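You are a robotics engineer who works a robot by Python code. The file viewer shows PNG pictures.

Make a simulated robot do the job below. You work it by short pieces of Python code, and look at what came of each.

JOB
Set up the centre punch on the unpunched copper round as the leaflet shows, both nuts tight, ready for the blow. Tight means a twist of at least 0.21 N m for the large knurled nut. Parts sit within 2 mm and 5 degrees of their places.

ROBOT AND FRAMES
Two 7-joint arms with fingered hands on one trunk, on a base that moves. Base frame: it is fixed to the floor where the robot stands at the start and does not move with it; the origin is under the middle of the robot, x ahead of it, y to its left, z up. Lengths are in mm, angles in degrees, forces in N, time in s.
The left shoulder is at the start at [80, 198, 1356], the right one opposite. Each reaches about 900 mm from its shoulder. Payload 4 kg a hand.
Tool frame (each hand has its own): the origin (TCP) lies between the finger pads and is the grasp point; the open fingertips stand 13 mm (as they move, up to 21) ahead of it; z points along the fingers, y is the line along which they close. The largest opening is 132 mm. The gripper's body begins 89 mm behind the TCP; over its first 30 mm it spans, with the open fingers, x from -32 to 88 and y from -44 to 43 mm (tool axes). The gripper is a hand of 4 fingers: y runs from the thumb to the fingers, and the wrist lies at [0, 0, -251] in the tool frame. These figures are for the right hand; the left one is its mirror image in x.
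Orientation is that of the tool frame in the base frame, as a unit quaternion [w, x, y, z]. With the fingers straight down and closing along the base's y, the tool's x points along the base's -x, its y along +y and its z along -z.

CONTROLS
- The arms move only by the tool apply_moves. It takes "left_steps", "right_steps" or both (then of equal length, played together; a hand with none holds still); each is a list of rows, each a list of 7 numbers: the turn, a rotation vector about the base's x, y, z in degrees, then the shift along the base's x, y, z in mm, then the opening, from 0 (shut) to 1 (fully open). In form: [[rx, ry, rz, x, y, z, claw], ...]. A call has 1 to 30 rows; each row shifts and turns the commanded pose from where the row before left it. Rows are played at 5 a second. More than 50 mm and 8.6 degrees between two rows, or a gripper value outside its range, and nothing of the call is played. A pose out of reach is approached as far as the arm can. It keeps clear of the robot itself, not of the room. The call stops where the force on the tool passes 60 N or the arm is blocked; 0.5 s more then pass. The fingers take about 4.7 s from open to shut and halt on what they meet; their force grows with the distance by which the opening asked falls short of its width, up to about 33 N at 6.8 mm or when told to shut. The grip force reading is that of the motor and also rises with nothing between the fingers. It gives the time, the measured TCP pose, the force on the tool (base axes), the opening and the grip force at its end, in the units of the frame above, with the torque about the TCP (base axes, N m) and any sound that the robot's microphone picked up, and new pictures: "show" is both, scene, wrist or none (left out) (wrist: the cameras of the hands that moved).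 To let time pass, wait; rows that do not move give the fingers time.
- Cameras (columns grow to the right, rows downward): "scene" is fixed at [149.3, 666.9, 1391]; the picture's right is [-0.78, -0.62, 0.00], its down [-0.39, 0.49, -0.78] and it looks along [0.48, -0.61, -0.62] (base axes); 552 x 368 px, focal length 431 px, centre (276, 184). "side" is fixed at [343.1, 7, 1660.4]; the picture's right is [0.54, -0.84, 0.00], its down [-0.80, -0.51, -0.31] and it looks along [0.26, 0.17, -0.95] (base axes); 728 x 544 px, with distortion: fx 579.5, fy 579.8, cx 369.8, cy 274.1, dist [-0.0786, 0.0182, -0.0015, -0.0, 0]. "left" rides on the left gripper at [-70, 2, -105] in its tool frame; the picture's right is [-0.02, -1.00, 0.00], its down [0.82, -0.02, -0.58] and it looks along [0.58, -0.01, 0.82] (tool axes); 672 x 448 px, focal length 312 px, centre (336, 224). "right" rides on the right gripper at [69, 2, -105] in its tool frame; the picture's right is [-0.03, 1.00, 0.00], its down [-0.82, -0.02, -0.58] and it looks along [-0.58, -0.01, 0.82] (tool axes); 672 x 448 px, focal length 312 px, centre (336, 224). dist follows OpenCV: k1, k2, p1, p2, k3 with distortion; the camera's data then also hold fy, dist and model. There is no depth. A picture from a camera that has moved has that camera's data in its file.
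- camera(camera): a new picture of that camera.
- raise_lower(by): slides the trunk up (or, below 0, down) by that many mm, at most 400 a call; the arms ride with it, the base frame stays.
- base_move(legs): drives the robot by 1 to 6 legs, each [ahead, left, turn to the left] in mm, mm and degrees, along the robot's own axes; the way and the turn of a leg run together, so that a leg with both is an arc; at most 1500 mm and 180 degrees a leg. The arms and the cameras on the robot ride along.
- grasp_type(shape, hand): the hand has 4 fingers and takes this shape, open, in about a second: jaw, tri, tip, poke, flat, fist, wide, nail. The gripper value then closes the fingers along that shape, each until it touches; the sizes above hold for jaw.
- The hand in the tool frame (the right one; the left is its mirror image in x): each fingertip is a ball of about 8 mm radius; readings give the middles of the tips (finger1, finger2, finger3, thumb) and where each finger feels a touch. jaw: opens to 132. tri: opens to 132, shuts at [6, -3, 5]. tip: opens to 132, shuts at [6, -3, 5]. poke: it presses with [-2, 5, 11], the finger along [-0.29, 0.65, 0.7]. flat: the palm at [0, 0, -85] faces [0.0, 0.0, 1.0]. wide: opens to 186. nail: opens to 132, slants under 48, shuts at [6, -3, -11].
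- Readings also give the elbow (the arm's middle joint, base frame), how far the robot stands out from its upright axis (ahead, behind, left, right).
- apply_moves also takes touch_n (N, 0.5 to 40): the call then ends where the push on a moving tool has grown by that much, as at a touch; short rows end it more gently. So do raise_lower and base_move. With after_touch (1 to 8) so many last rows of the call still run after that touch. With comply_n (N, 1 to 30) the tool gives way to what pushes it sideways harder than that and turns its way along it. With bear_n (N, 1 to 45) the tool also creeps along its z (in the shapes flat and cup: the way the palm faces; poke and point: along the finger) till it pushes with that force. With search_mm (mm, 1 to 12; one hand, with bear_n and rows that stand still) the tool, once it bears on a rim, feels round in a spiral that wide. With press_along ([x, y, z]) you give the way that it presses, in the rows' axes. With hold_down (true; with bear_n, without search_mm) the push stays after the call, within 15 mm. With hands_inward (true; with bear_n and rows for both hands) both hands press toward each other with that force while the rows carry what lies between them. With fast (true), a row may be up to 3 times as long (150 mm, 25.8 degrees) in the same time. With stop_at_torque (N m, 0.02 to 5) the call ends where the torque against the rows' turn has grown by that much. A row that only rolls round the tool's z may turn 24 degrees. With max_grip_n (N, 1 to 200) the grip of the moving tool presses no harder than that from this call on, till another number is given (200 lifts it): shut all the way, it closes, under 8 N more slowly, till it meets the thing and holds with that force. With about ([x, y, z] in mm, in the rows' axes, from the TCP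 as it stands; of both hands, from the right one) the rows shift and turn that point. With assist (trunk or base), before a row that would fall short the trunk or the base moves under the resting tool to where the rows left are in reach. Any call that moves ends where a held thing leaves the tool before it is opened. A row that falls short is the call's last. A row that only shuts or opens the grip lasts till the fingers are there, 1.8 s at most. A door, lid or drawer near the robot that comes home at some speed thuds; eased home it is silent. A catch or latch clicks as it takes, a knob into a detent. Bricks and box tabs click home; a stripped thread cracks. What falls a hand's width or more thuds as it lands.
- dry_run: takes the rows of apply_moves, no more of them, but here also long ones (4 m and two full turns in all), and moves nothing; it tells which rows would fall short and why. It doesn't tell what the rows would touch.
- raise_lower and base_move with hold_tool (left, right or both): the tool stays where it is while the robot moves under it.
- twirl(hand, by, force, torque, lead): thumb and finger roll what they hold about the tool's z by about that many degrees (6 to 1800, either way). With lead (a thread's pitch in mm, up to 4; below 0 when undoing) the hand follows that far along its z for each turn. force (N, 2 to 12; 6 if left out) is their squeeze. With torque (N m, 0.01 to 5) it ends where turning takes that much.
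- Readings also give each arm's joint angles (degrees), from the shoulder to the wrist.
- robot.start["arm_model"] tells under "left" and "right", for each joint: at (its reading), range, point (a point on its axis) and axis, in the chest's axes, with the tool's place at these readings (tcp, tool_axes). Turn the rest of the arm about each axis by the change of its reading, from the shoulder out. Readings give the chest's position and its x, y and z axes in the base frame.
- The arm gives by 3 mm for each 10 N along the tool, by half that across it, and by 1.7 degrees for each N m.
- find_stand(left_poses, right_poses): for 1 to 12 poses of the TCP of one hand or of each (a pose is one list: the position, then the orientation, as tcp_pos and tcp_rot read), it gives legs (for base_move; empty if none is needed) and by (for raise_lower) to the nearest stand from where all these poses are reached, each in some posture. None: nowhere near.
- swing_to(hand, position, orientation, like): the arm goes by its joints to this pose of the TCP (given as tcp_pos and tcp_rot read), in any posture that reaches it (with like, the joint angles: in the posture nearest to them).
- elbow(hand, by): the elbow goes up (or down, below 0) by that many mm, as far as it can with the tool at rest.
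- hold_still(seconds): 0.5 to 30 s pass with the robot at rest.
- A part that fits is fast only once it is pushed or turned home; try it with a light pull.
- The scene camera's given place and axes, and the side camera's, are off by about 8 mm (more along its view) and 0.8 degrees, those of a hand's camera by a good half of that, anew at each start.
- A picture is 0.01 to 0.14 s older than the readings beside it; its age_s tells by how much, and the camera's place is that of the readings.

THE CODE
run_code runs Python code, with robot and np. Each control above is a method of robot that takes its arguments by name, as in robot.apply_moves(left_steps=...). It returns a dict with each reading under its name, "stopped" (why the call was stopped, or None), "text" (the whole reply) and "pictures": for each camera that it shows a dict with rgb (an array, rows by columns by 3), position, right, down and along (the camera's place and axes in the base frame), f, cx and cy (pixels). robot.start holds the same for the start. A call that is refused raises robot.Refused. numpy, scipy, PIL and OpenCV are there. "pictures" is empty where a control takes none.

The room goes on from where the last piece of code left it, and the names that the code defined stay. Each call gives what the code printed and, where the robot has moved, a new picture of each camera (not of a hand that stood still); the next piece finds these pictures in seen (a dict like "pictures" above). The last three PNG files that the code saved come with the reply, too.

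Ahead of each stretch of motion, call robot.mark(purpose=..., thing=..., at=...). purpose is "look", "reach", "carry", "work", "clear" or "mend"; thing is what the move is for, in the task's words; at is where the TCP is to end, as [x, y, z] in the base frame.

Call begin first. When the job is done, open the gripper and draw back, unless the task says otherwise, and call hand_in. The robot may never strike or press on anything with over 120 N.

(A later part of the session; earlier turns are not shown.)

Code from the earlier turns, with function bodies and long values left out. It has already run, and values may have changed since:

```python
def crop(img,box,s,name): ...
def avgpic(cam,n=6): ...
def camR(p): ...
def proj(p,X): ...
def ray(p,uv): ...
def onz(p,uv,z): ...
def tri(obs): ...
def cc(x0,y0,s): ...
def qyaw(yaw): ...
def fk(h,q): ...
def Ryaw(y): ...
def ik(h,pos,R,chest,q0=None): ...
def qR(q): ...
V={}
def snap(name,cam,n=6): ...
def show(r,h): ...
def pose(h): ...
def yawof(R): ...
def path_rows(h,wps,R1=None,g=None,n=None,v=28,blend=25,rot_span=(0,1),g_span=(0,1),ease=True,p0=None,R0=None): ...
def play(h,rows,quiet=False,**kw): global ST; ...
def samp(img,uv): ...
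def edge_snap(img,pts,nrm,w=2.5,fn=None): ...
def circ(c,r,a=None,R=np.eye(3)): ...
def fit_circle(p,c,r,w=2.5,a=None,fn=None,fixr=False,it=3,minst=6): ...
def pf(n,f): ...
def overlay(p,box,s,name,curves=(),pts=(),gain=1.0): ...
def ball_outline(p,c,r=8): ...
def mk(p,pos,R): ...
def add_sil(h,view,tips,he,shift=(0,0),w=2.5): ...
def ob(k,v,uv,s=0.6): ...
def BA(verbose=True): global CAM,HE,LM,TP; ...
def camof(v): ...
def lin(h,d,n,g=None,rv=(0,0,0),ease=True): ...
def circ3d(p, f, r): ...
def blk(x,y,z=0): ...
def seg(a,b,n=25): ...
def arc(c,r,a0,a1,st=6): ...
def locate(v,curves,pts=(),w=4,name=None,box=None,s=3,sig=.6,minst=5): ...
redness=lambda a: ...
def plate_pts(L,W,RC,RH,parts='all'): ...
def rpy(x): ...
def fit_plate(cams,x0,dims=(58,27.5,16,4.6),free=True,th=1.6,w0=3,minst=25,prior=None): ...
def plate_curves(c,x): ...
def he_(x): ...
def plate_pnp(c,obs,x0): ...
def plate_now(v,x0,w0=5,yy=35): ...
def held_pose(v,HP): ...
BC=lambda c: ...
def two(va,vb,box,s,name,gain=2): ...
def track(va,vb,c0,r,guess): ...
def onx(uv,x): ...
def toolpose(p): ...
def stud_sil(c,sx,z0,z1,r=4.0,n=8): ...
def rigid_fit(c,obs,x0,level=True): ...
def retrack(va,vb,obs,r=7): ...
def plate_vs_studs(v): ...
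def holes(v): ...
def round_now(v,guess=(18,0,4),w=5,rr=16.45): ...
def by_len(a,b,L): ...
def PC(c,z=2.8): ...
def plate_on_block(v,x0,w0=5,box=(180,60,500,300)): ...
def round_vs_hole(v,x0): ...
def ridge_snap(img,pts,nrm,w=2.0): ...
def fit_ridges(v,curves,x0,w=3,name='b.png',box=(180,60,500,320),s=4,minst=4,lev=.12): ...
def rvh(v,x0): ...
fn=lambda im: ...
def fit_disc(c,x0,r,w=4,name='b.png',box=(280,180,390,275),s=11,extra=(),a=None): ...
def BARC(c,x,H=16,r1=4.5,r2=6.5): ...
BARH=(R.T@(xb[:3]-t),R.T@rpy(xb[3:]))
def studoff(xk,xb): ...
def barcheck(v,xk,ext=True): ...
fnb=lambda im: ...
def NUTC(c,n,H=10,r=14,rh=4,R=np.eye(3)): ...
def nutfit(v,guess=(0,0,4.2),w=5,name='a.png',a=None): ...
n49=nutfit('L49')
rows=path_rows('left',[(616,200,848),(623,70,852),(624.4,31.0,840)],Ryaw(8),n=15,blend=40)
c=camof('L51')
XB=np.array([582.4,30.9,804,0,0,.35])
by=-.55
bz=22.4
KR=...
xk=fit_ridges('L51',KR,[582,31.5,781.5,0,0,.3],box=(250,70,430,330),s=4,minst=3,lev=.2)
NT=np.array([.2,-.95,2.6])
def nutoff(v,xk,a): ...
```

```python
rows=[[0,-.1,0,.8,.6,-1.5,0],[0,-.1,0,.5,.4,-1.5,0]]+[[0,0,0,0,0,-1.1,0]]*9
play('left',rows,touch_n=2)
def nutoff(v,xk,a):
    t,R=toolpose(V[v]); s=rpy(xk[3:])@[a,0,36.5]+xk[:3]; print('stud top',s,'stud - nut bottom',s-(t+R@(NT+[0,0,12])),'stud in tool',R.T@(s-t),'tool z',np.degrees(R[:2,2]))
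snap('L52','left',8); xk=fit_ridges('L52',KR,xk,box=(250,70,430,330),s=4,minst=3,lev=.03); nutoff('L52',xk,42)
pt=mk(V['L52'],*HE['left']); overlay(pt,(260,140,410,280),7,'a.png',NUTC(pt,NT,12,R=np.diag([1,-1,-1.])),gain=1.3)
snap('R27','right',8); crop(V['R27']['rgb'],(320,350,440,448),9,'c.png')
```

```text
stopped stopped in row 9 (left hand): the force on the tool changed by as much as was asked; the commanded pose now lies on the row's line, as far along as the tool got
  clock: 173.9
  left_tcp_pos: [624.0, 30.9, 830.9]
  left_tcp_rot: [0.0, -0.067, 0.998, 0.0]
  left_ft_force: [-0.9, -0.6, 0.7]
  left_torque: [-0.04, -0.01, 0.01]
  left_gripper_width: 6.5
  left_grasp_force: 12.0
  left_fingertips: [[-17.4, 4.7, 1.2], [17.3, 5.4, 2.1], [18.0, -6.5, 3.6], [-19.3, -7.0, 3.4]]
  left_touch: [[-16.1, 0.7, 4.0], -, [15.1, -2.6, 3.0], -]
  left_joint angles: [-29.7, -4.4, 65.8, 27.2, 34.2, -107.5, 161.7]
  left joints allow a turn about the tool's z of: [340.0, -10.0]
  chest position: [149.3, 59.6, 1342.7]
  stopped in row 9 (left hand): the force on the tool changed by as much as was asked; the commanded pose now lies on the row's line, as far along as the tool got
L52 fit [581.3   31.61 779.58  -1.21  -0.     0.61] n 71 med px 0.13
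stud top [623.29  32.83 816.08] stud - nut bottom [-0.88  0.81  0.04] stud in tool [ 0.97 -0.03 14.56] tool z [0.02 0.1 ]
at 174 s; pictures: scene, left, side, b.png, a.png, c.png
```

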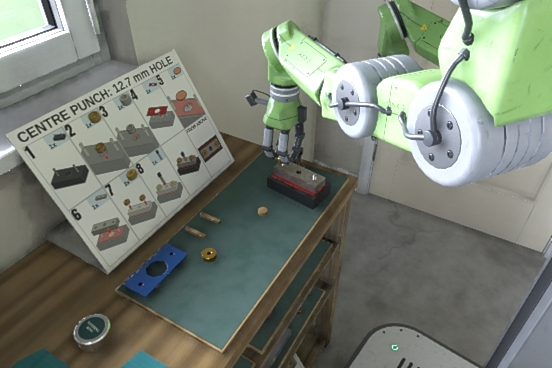

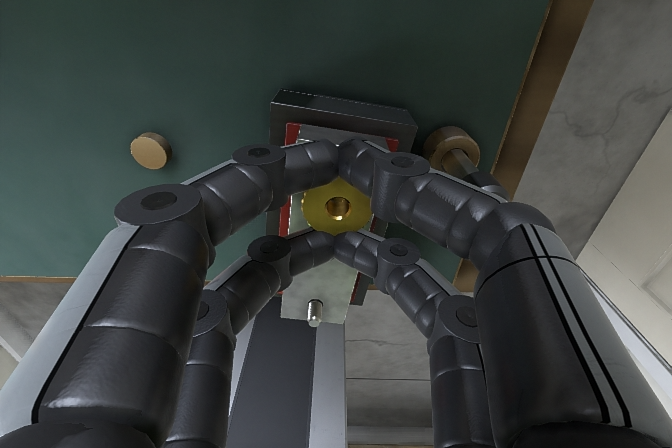

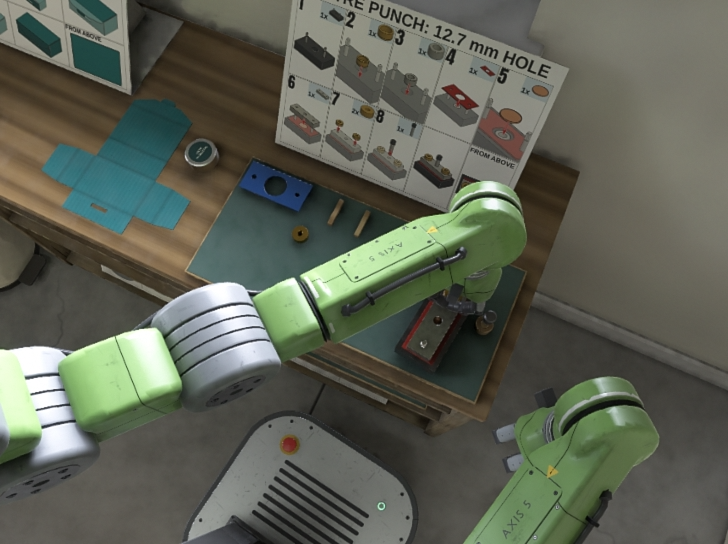

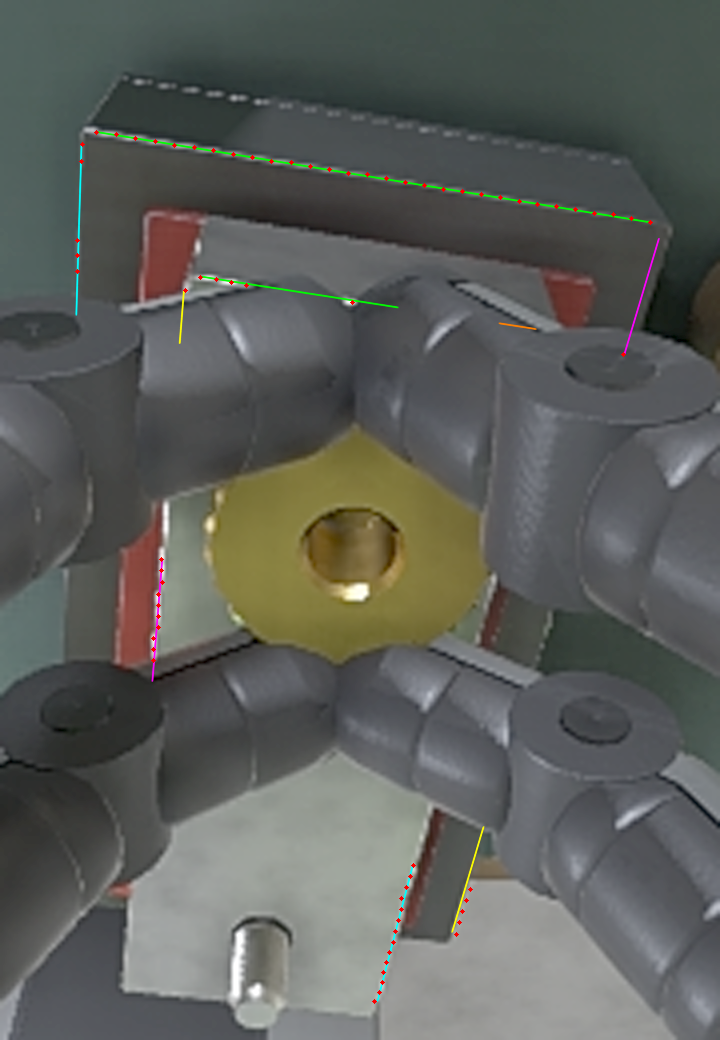

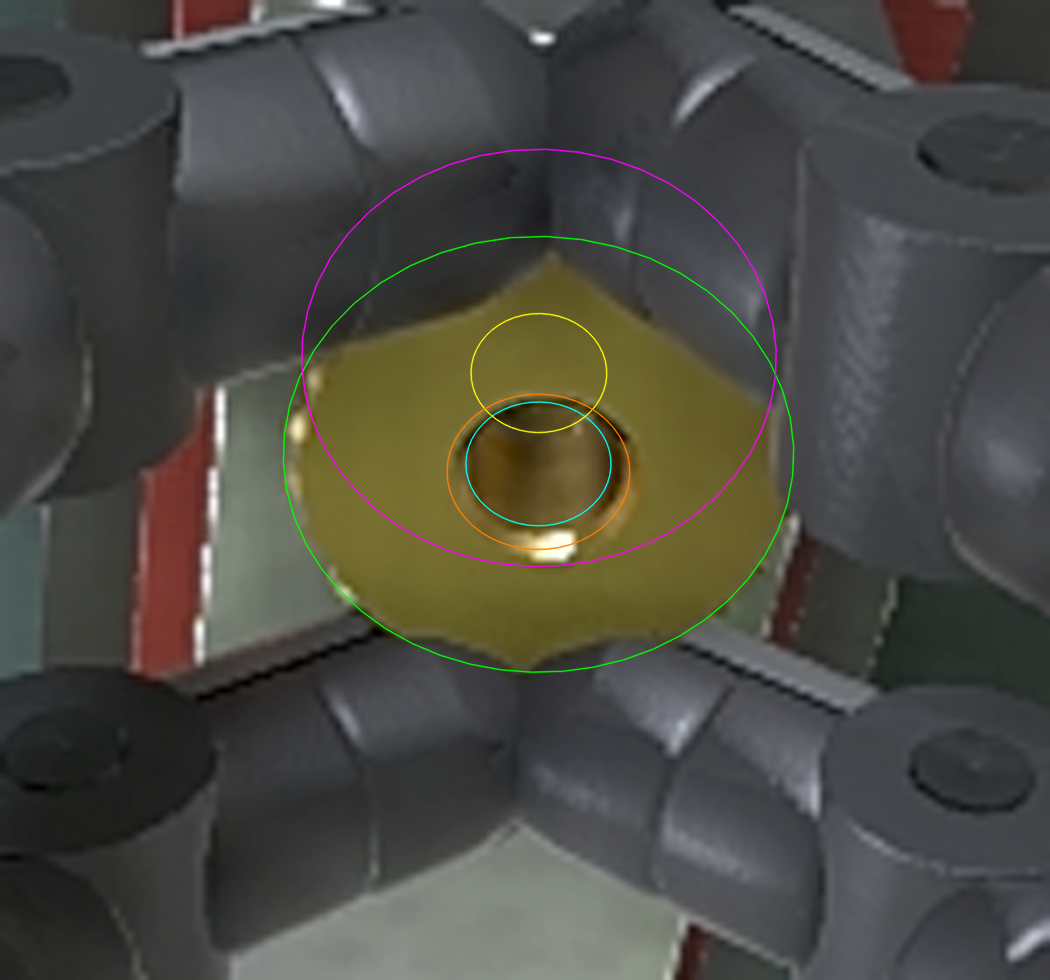

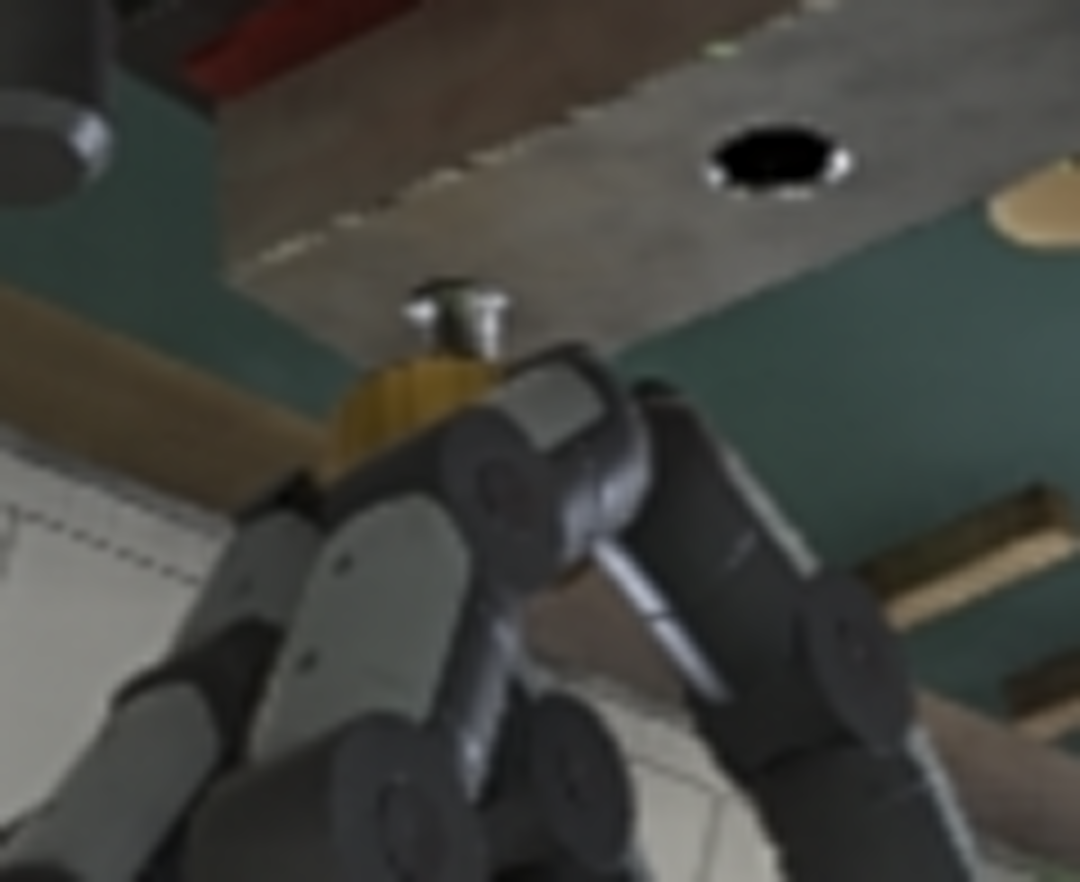

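```python
c6=camof('L46'); crop(c6['rgb'],(300,275,360,335),14,'a.png'); crop(c6['rgb'],(305,70,365,130),14,'c.png')
c=camof('L52'); overlay(c,(265,80,425,335),5,'b.png',gain=1.6)
t,R=toolpose(V['L52'])
for kw in ({},{'about':list(R@[.3,-1.3,0])}):
    try: print(robot.dry_run(left_steps=[[0,0,-20,0,0,0,0]]*15,**kw)['text'])
    except Exception as e: print('ERR',e)
```

```text
every row is in reach
left fingertips at the last pose, as now bent (base frame): [[627.0, 50.0, 828.0], [612.0, 17.0, 828.0], [624.0, 13.0, 827.0], [638.0, 46.0, 827.0]]
every row is in reach
left fingertips at the last pose, as now bent (base frame): [[626.0, 50.0, 828.0], [611.0, 17.0, 828.0], [622.0, 12.0, 827.0], [637.0, 46.0, 827.0]]
at 174 s; pictures: scene, side, a.png, c.png, b.png
```

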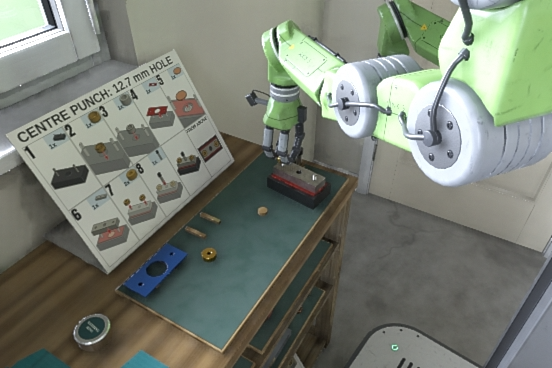

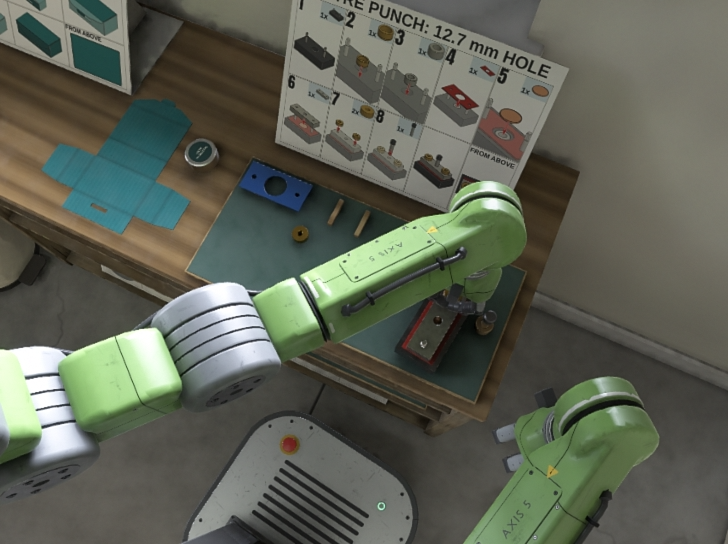

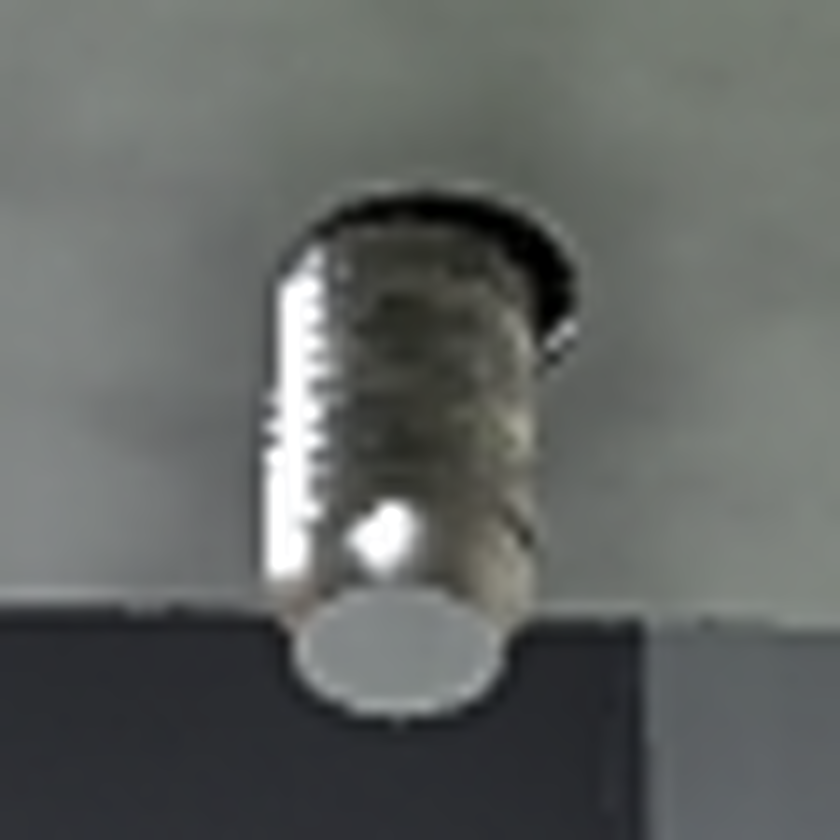

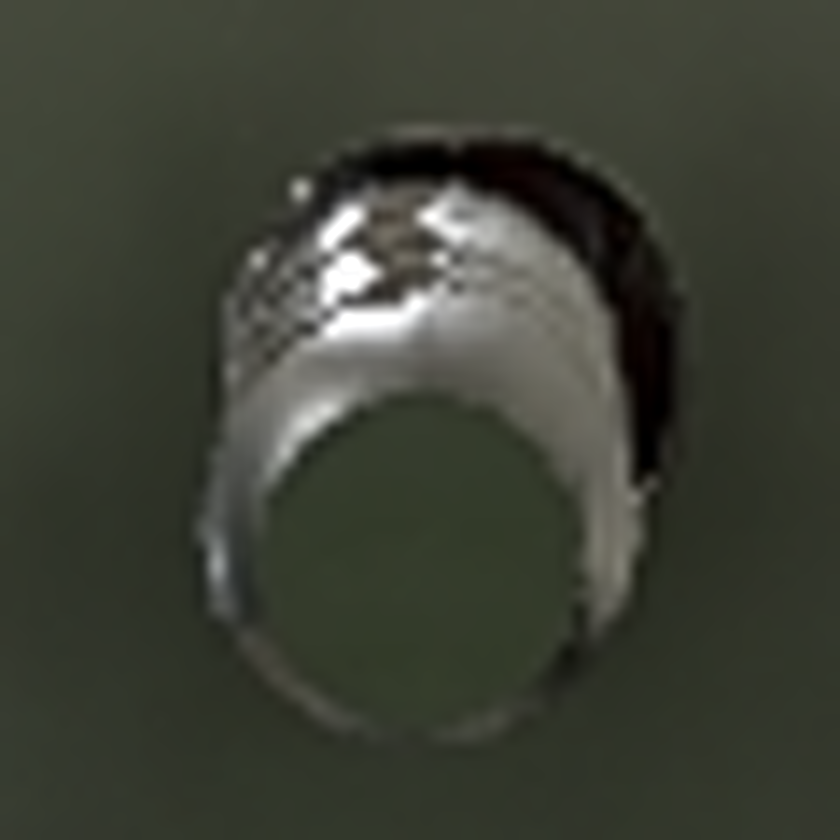

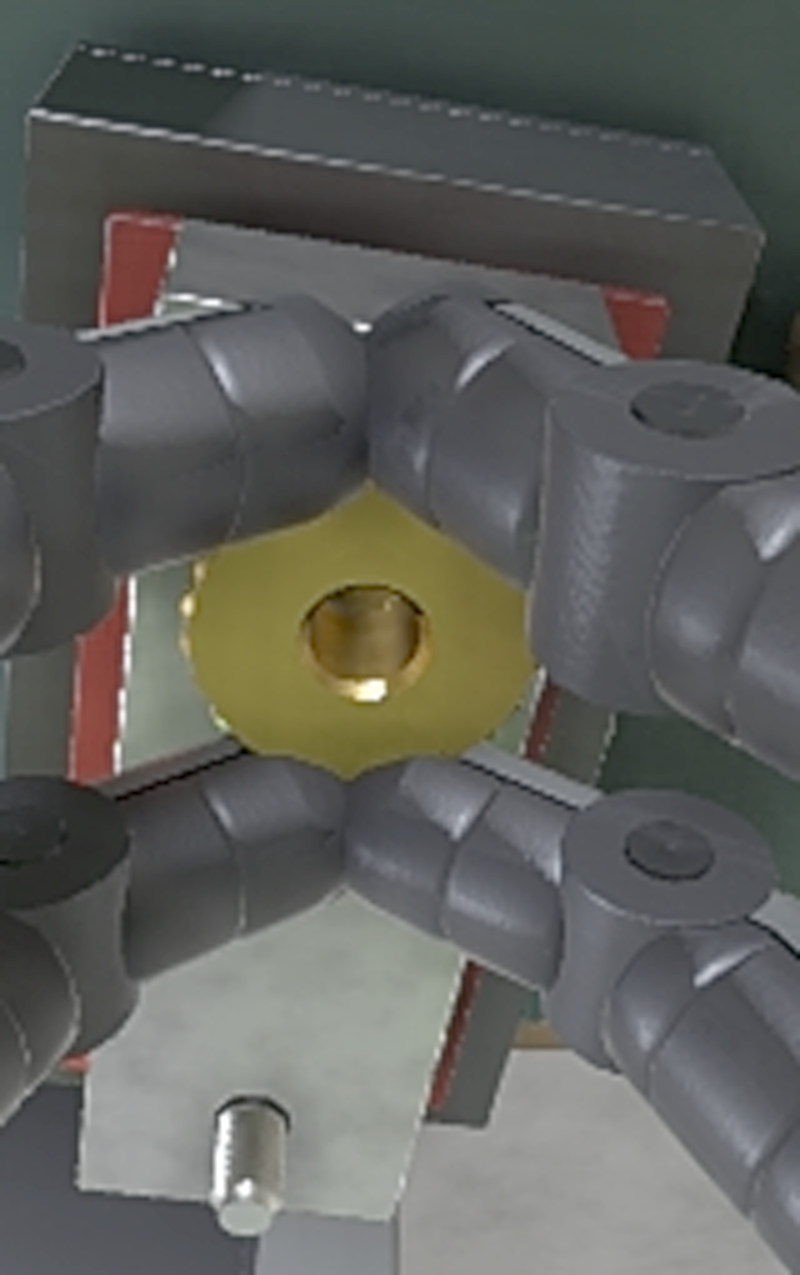

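```python
t6,R6=toolpose(V['L46']); Rb=R6@BARH[1]; tb=t6+R6@BARH[0]
cb=mk(V['L46'],Rb.T@(c6['position']-tb),Rb.T@camR(c6))   # camera in the bar's frame
uf=cc(305,70,14)(422,563); un=cc(300,275,14)(399,650)
for z in (13,13.5,14,14.5,15): print(z,onz(cb,uf,z),onz(cb,un,z),'r',np.linalg.norm(onz(cb,uf+[160/14,0],z)-onz(cb,uf,z)))
overlay(cb,(215,0,465,330),4,'a.png',gain=1.6)
```

```text
13 [41.74  0.51 13.  ] [-43.48   0.7   13.  ] r 2.9416718374449493
13.5 [41.87  0.51 13.5 ] [-42.83   0.69  13.5 ] r 2.9238481381290438
14 [42.01  0.51 14.  ] [-42.18   0.69  14.  ] r 2.9060244388131387
14.5 [42.14  0.51 14.5 ] [-41.53   0.69  14.5 ] r 2.8882007394972327
15 [42.27  0.51 15.  ] [-40.88   0.69  15.  ] r 2.8703770401813267
at 174 s; pictures: a.png
```

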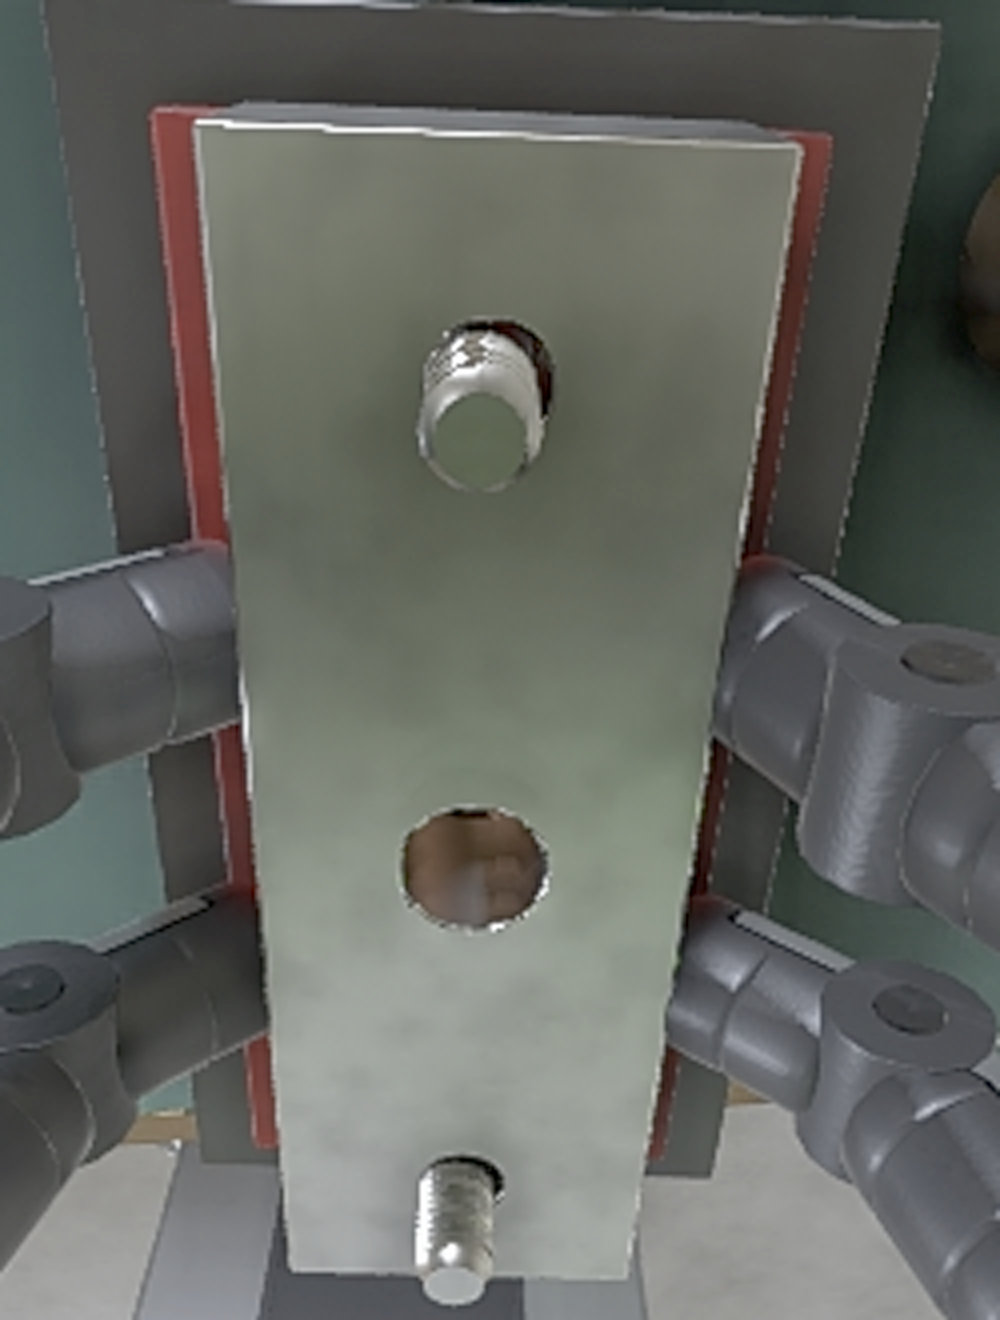

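```python
A=cc(215,0,4)
M={'pfl':onz(cb,A(151,107),-20),'pfr':onz(cb,A(832,134),-20),'kfr':onz(cb,A(941,24),-22.7),'knl':onz(cb,A(200,1162),-22.7),'knr':onz(cb,A(712,1177),-22.7),
   'pnl':onz(cb,A(255,1146),-20),'pnr':onz(cb,A(663,1159),-20),
   'bfl':np.array([58,20,0.]),'bfr':np.array([58,-20,0.]),'bnl':onz(cb,A(289,1268),0),'bnr':onz(cb,A(632,1277),0),'sf':np.array([42.03,.51,14.1]),'sn':np.array([-42.03,.69,14.1]),'hc':np.zeros(3)}
M['kfl']=M['kfr']+M['knl']-M['knr']
for k in M: print(k,M[k])
B=cc(265,80,5)
o52={'kfl':B(29,110),'kfr':B(765,229),'pfl':B(107,213),'pfr':B(668,299),'bfl':B(160,297),'bnl':B(78,1189),'bnr':B(394,1219),'knr':B(488,1127),'sn':B(243.5,1218.5)}
x52=rigid_fit(c,[(M[k],u) for k,u in o52.items()],[582,31,803,0,0,0],level=False)
def studtool(v,x,k):
    t,R=toolpose(V[v]); s=rpy(x[3:])@M[k]+x[:3]; print(k,'base',s,'tool',R.T@(s-t),'axis in tool',np.degrees(R.T@rpy(x[3:])[:,2])[:2]); return R.T@(s-t)
s=studtool('L52',x52,'sf')
x52=rigid_fit(c,[(M[k],u) for k,u in o52.items()],[582,31,803,0,0,0],level=True); s=studtool('L52',x52,'sf')
overlay(pt,(315,185,360,230),20,'a.png',NUTC(pt,[.3,-1.4,2.6],12,R=np.diag([1,-1,-1.]))[2:]+[proj(pt,circ(s,2.9))],gain=1.3)
pt1=mk(V['L51'],*HE['left']); overlay(pt1,(315,185,360,230),20,'b.png',NUTC(pt,[.3,-.95,2.6],12,R=np.diag([1,-1,-1.]))[2:],gain=1.3)
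```

```text
pfl [ 57.47  27.19 -20.  ]
pfr [ 57.39 -26.49 -20.  ]
kfr [ 64.76 -34.15 -22.7 ]
knl [-64.92  35.98 -22.7 ]
knr [-65.1  -34.17 -22.7 ]
pnl [-58.64  27.6  -20.  ]
pnr [-58.96 -26.42 -20.  ]
bfl [58. 20.  0.]
bfr [ 58. -20.   0.]
bnl [-57.92  20.37   0.  ]
bnr [-57.9 -20.4   0. ]
sf [42.03  0.51 14.1 ]
sn [-42.03   0.69  14.1 ]
hc [0. 0. 0.]
kfl [ 64.93  36.   -22.7 ]
[581.65  30.94 803.46  -0.19  -0.33   0.23] res [-1.38 -0.59 -0.34  0.49  0.39 -0.07  0.09  0.87  0.5  -0.42  0.34 -0.69  1.32  0.32 -0.62  0.42 -0.15 -0.23]
sf base [623.6   31.67 817.8 ] tool [ 0.81 -1.22 12.84] axis in tool [0.27 0.32]
[581.65  30.92 803.41  -0.09  -0.24   0.22] res [-1.34 -0.57 -0.46  0.46  0.42 -0.07  0.01  0.82  0.62 -0.49  0.33 -0.58  1.32  0.35 -0.69  0.46 -0.09 -0.21]
sf base [623.62  31.61 817.68] tool [ 0.8  -1.28 12.95] axis in tool [0.19 0.22]
at 174 s; pictures: a.png, b.png
```

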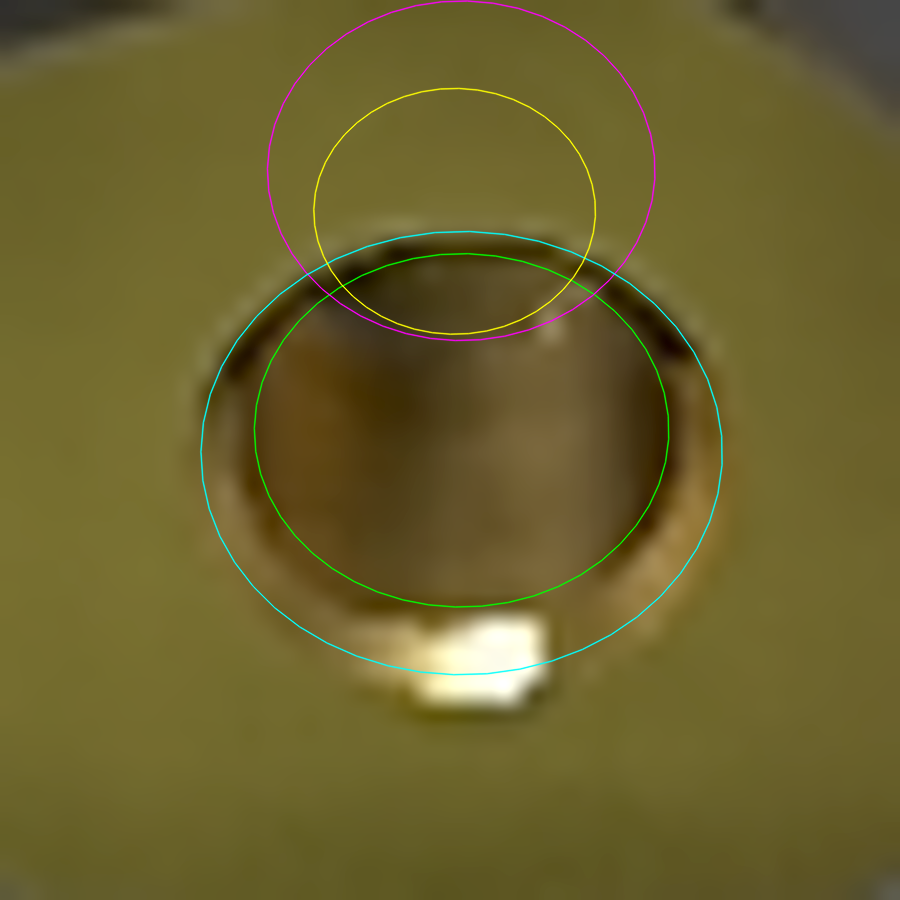

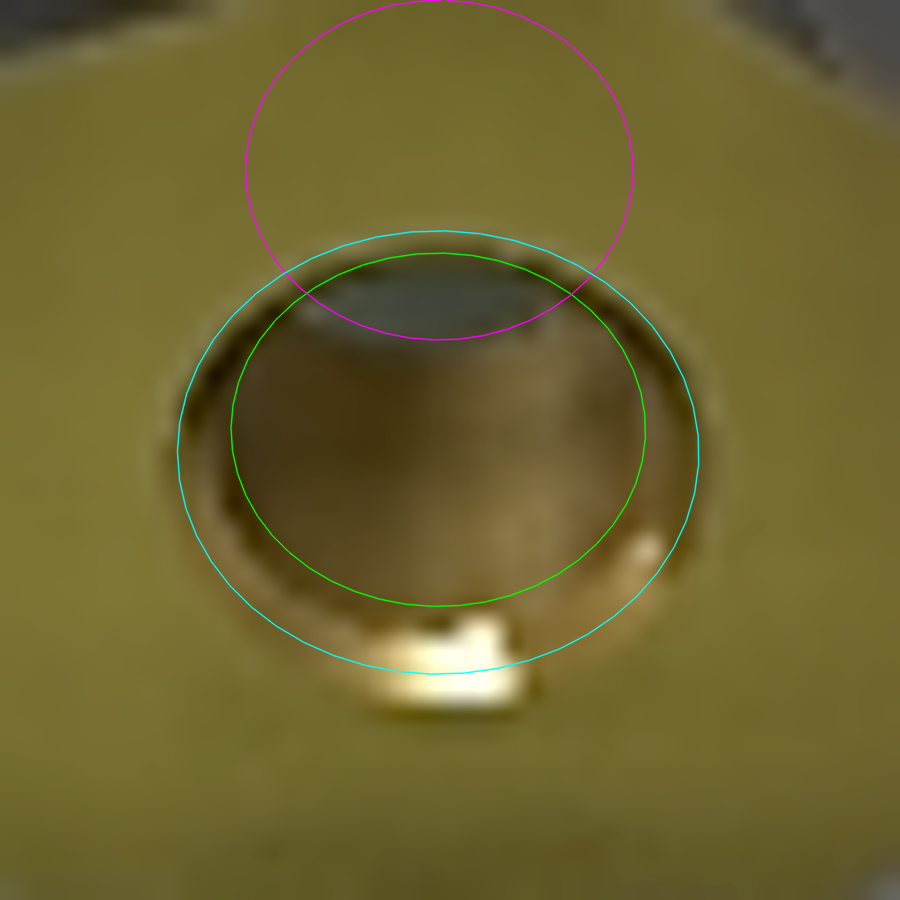

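```python
robot.mark(purpose='work',thing='first knurled nut',at=[623.6,29.8,829])
t,R=toolpose(V['L52'])
def turnrows(deg,dz,g,step=22,dxy=(0,0)):
    n=int(np.ceil(abs(deg)/step))+1; w=np.ones(n); w[0]=.5; w[-1]=.5; w/=w.sum()
    return [[0,0,float(deg*k),float(dxy[0]*k),float(dxy[1]*k),float(dz*k),g] for k in w]
play('left',turnrows(-326,-1.8,0,20),about=[float(v) for v in R@[.55,-1.3,0]],stop_at_torque=.15)
snap('L53','left',8)
pt=mk(V['L53'],*HE['left']); overlay(pt,(260,140,410,280),7,'a.png',NUTC(pt,[.3,-1.4,2.6],12,R=np.diag([1,-1,-1.])),gain=1.3)
snap('R28','right',8); crop(V['R28']['rgb'],(320,350,440,448),9,'c.png')
```

```text
stopped None
  clock: 178.0
  left_tcp_pos: [623.5, 31.3, 829.3]
  left_tcp_rot: [0.001, -0.356, 0.934, 0.0]
  left_ft_force: [0.0, 0.5, 0.4]
  left_torque: [-0.04, 0.02, 0.03]
  left_gripper_width: 2.3
  left_grasp_force: 11.5
  left_fingertips: [[-17.4, 1.8, 1.5], [17.8, 5.5, 3.3], [18.7, -6.2, 3.9], [-19.2, -3.0, 1.9]]
  left_touch: [-, -, [15.2, -3.0, 4.1], -]
  left_joint angles: [-29.8, 4.2, 35.7, 59.6, 42.9, -123.5, -155.6]
  left joints allow a turn about the tool's z of: [20.0, -340.0]
  chest position: [149.8, 59.0, 1340.2]
at 178 s; pictures: scene, left, side, a.png, c.png
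```

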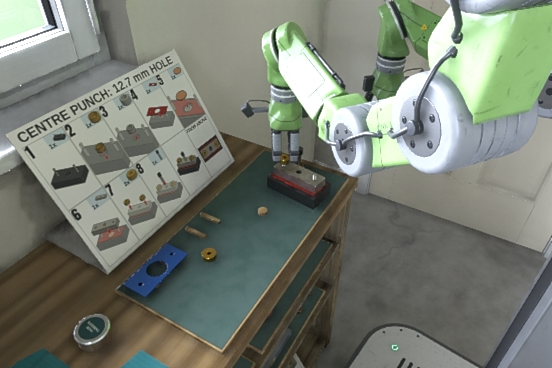

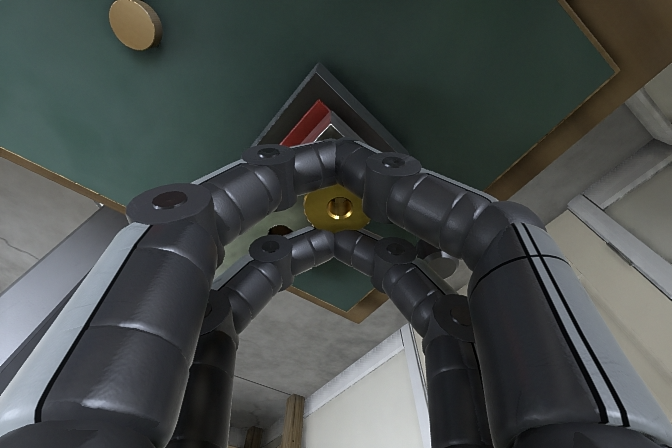

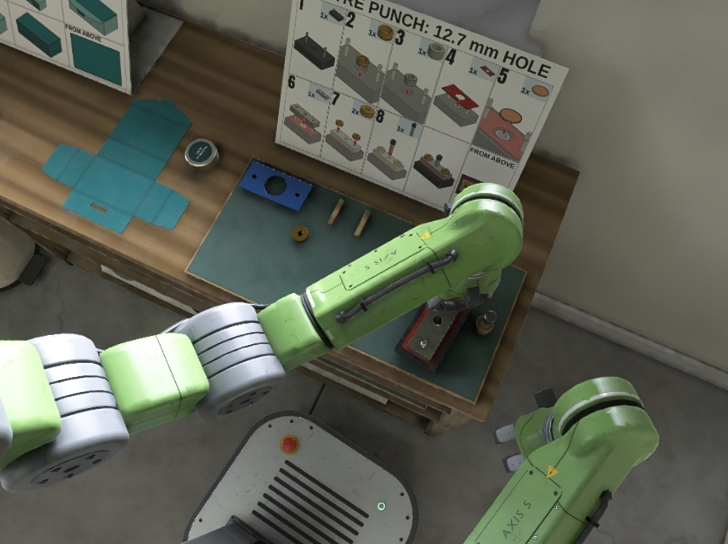

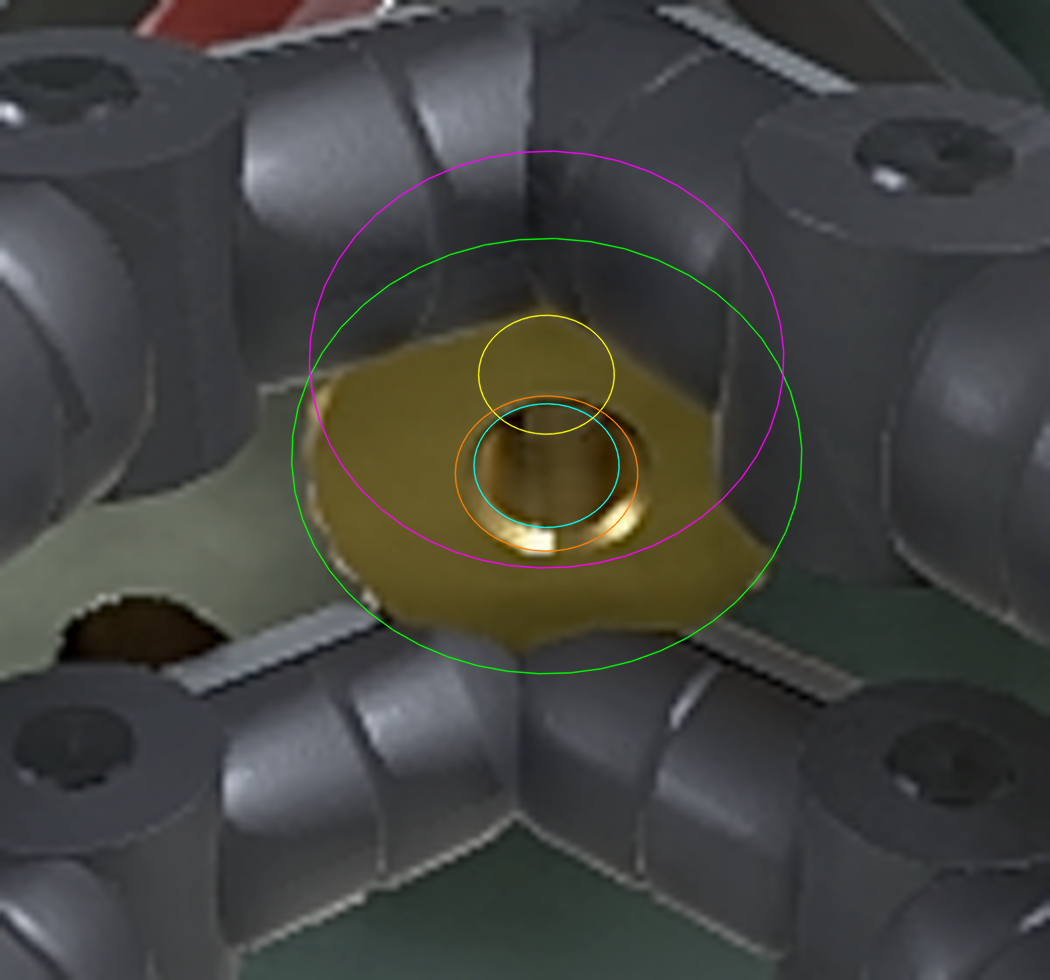

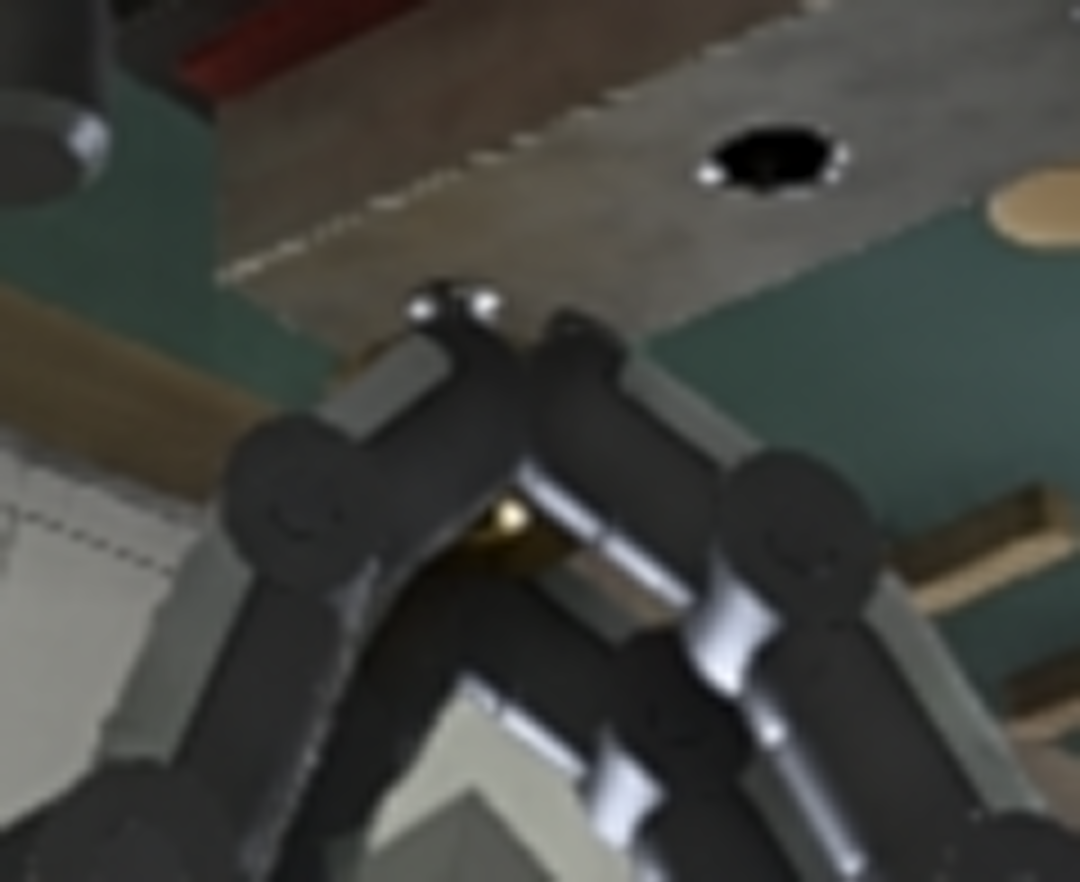

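```python
SF=np.array([623.6,29.8])   # far stud in the left arm's readings
p0,R0=pose('left'); y0=yawof(R0); print(y0)
tgt=np.r_[SF,826.5]+Ryaw(2)@[18,0.3,0]
robot.mark(purpose='reach',thing='first knurled nut',at=[float(v) for v in tgt])
deg=360+2-y0; n=15; w=np.ones(n); w[0]=.5; w[-1]=.5; w/=w.sum()
ws=np.r_[np.zeros(4),.5,np.ones(9),.5]; ws/=ws.sum(); d=tgt-p0
rows=[[0,0,0,0,0,0,10/132],[0,0,0,0,0,0,18/132]]+[[0,0,float(deg*w[i]),*[float(v) for v in d*ws[i]],min(34,23+5*i)/132] for i in range(n)]
print(np.round(rows,2)); print(robot.dry_run(left_steps=rows)['text'])
play('left',rows)
snap('L54','left',8); c=camof('L54'); overlay(c,(255,40,425,320),4.5,'b.png',gain=1.6)
snap('R29','right',8); crop(V['R29']['rgb'],(320,350,440,448),9,'c.png')
```

```text
41.7293605470926
[[ 0.    0.    0.    0.    0.    0.    0.08]
 [ 0.    0.    0.    0.    0.    0.    0.14]
 [ 0.    0.   11.44 -0.   -0.   -0.    0.17]
 [ 0.    0.   22.88 -0.   -0.   -0.    0.21]
 [ 0.    0.   22.88 -0.   -0.   -0.    0.25]
 [ 0.    0.   22.88 -0.   -0.   -0.    0.26]
 [ 0.    0.   22.88 -0.89 -0.09 -0.14  0.26]
 [ 0.    0.   22.88 -1.79 -0.18 -0.28  0.26]
 [ 0.    0.   22.88 -1.79 -0.18 -0.28  0.26]
 [ 0.    0.   22.88 -1.79 -0.18 -0.28  0.26]
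 [ 0.    0.   22.88 -1.79 -0.18 -0.28  0.26]
 [ 0.    0.   22.88 -1.79 -0.18 -0.28  0.26]
 [ 0.    0.   22.88 -1.79 -0.18 -0.28  0.26]
 [ 0.    0.   22.88 -1.79 -0.18 -0.28  0.26]
 [ 0.    0.   22.88 -1.79 -0.18 -0.28  0.26]
 [ 0.    0.   22.88 -1.79 -0.18 -0.28  0.26]
 [ 0.    0.   11.44 -0.89 -0.09 -0.14  0.26]]
every row is in reach
left fingertips at the last pose, as now bent (base frame): [[624.0, 32.0, 824.0], [588.0, 35.0, 823.0], [588.0, 23.0, 822.0], [625.0, 27.0, 824.0]]
stopped None
  clock: 182.7
  left_tcp_pos: [604.8, 29.7, 825.6]
  left_tcp_rot: [0.001, -0.02, 1.0, 0.001]
  left_ft_force: [0.5, -0.1, 0.3]
  left_torque: [-0.02, -0.01, 0.02]
  left_gripper_width: 32.9
  left_grasp_force: 0.0
  left_fingertips: [[-18.6, 24.0, 5.4], [18.2, 24.7, 5.6], [18.2, -25.6, 4.6], [-18.3, -25.3, 5.6]]
  left_joint angles: [-31.2, -10.1, 74.1, 22.5, 32.5, -104.3, 156.2]
  left joints allow a turn about the tool's z of: [340.0, -20.0]
  chest position: [149.8, 60.0, 1338.2]
at 183 s; pictures: scene, left, side, b.png, c.png
```

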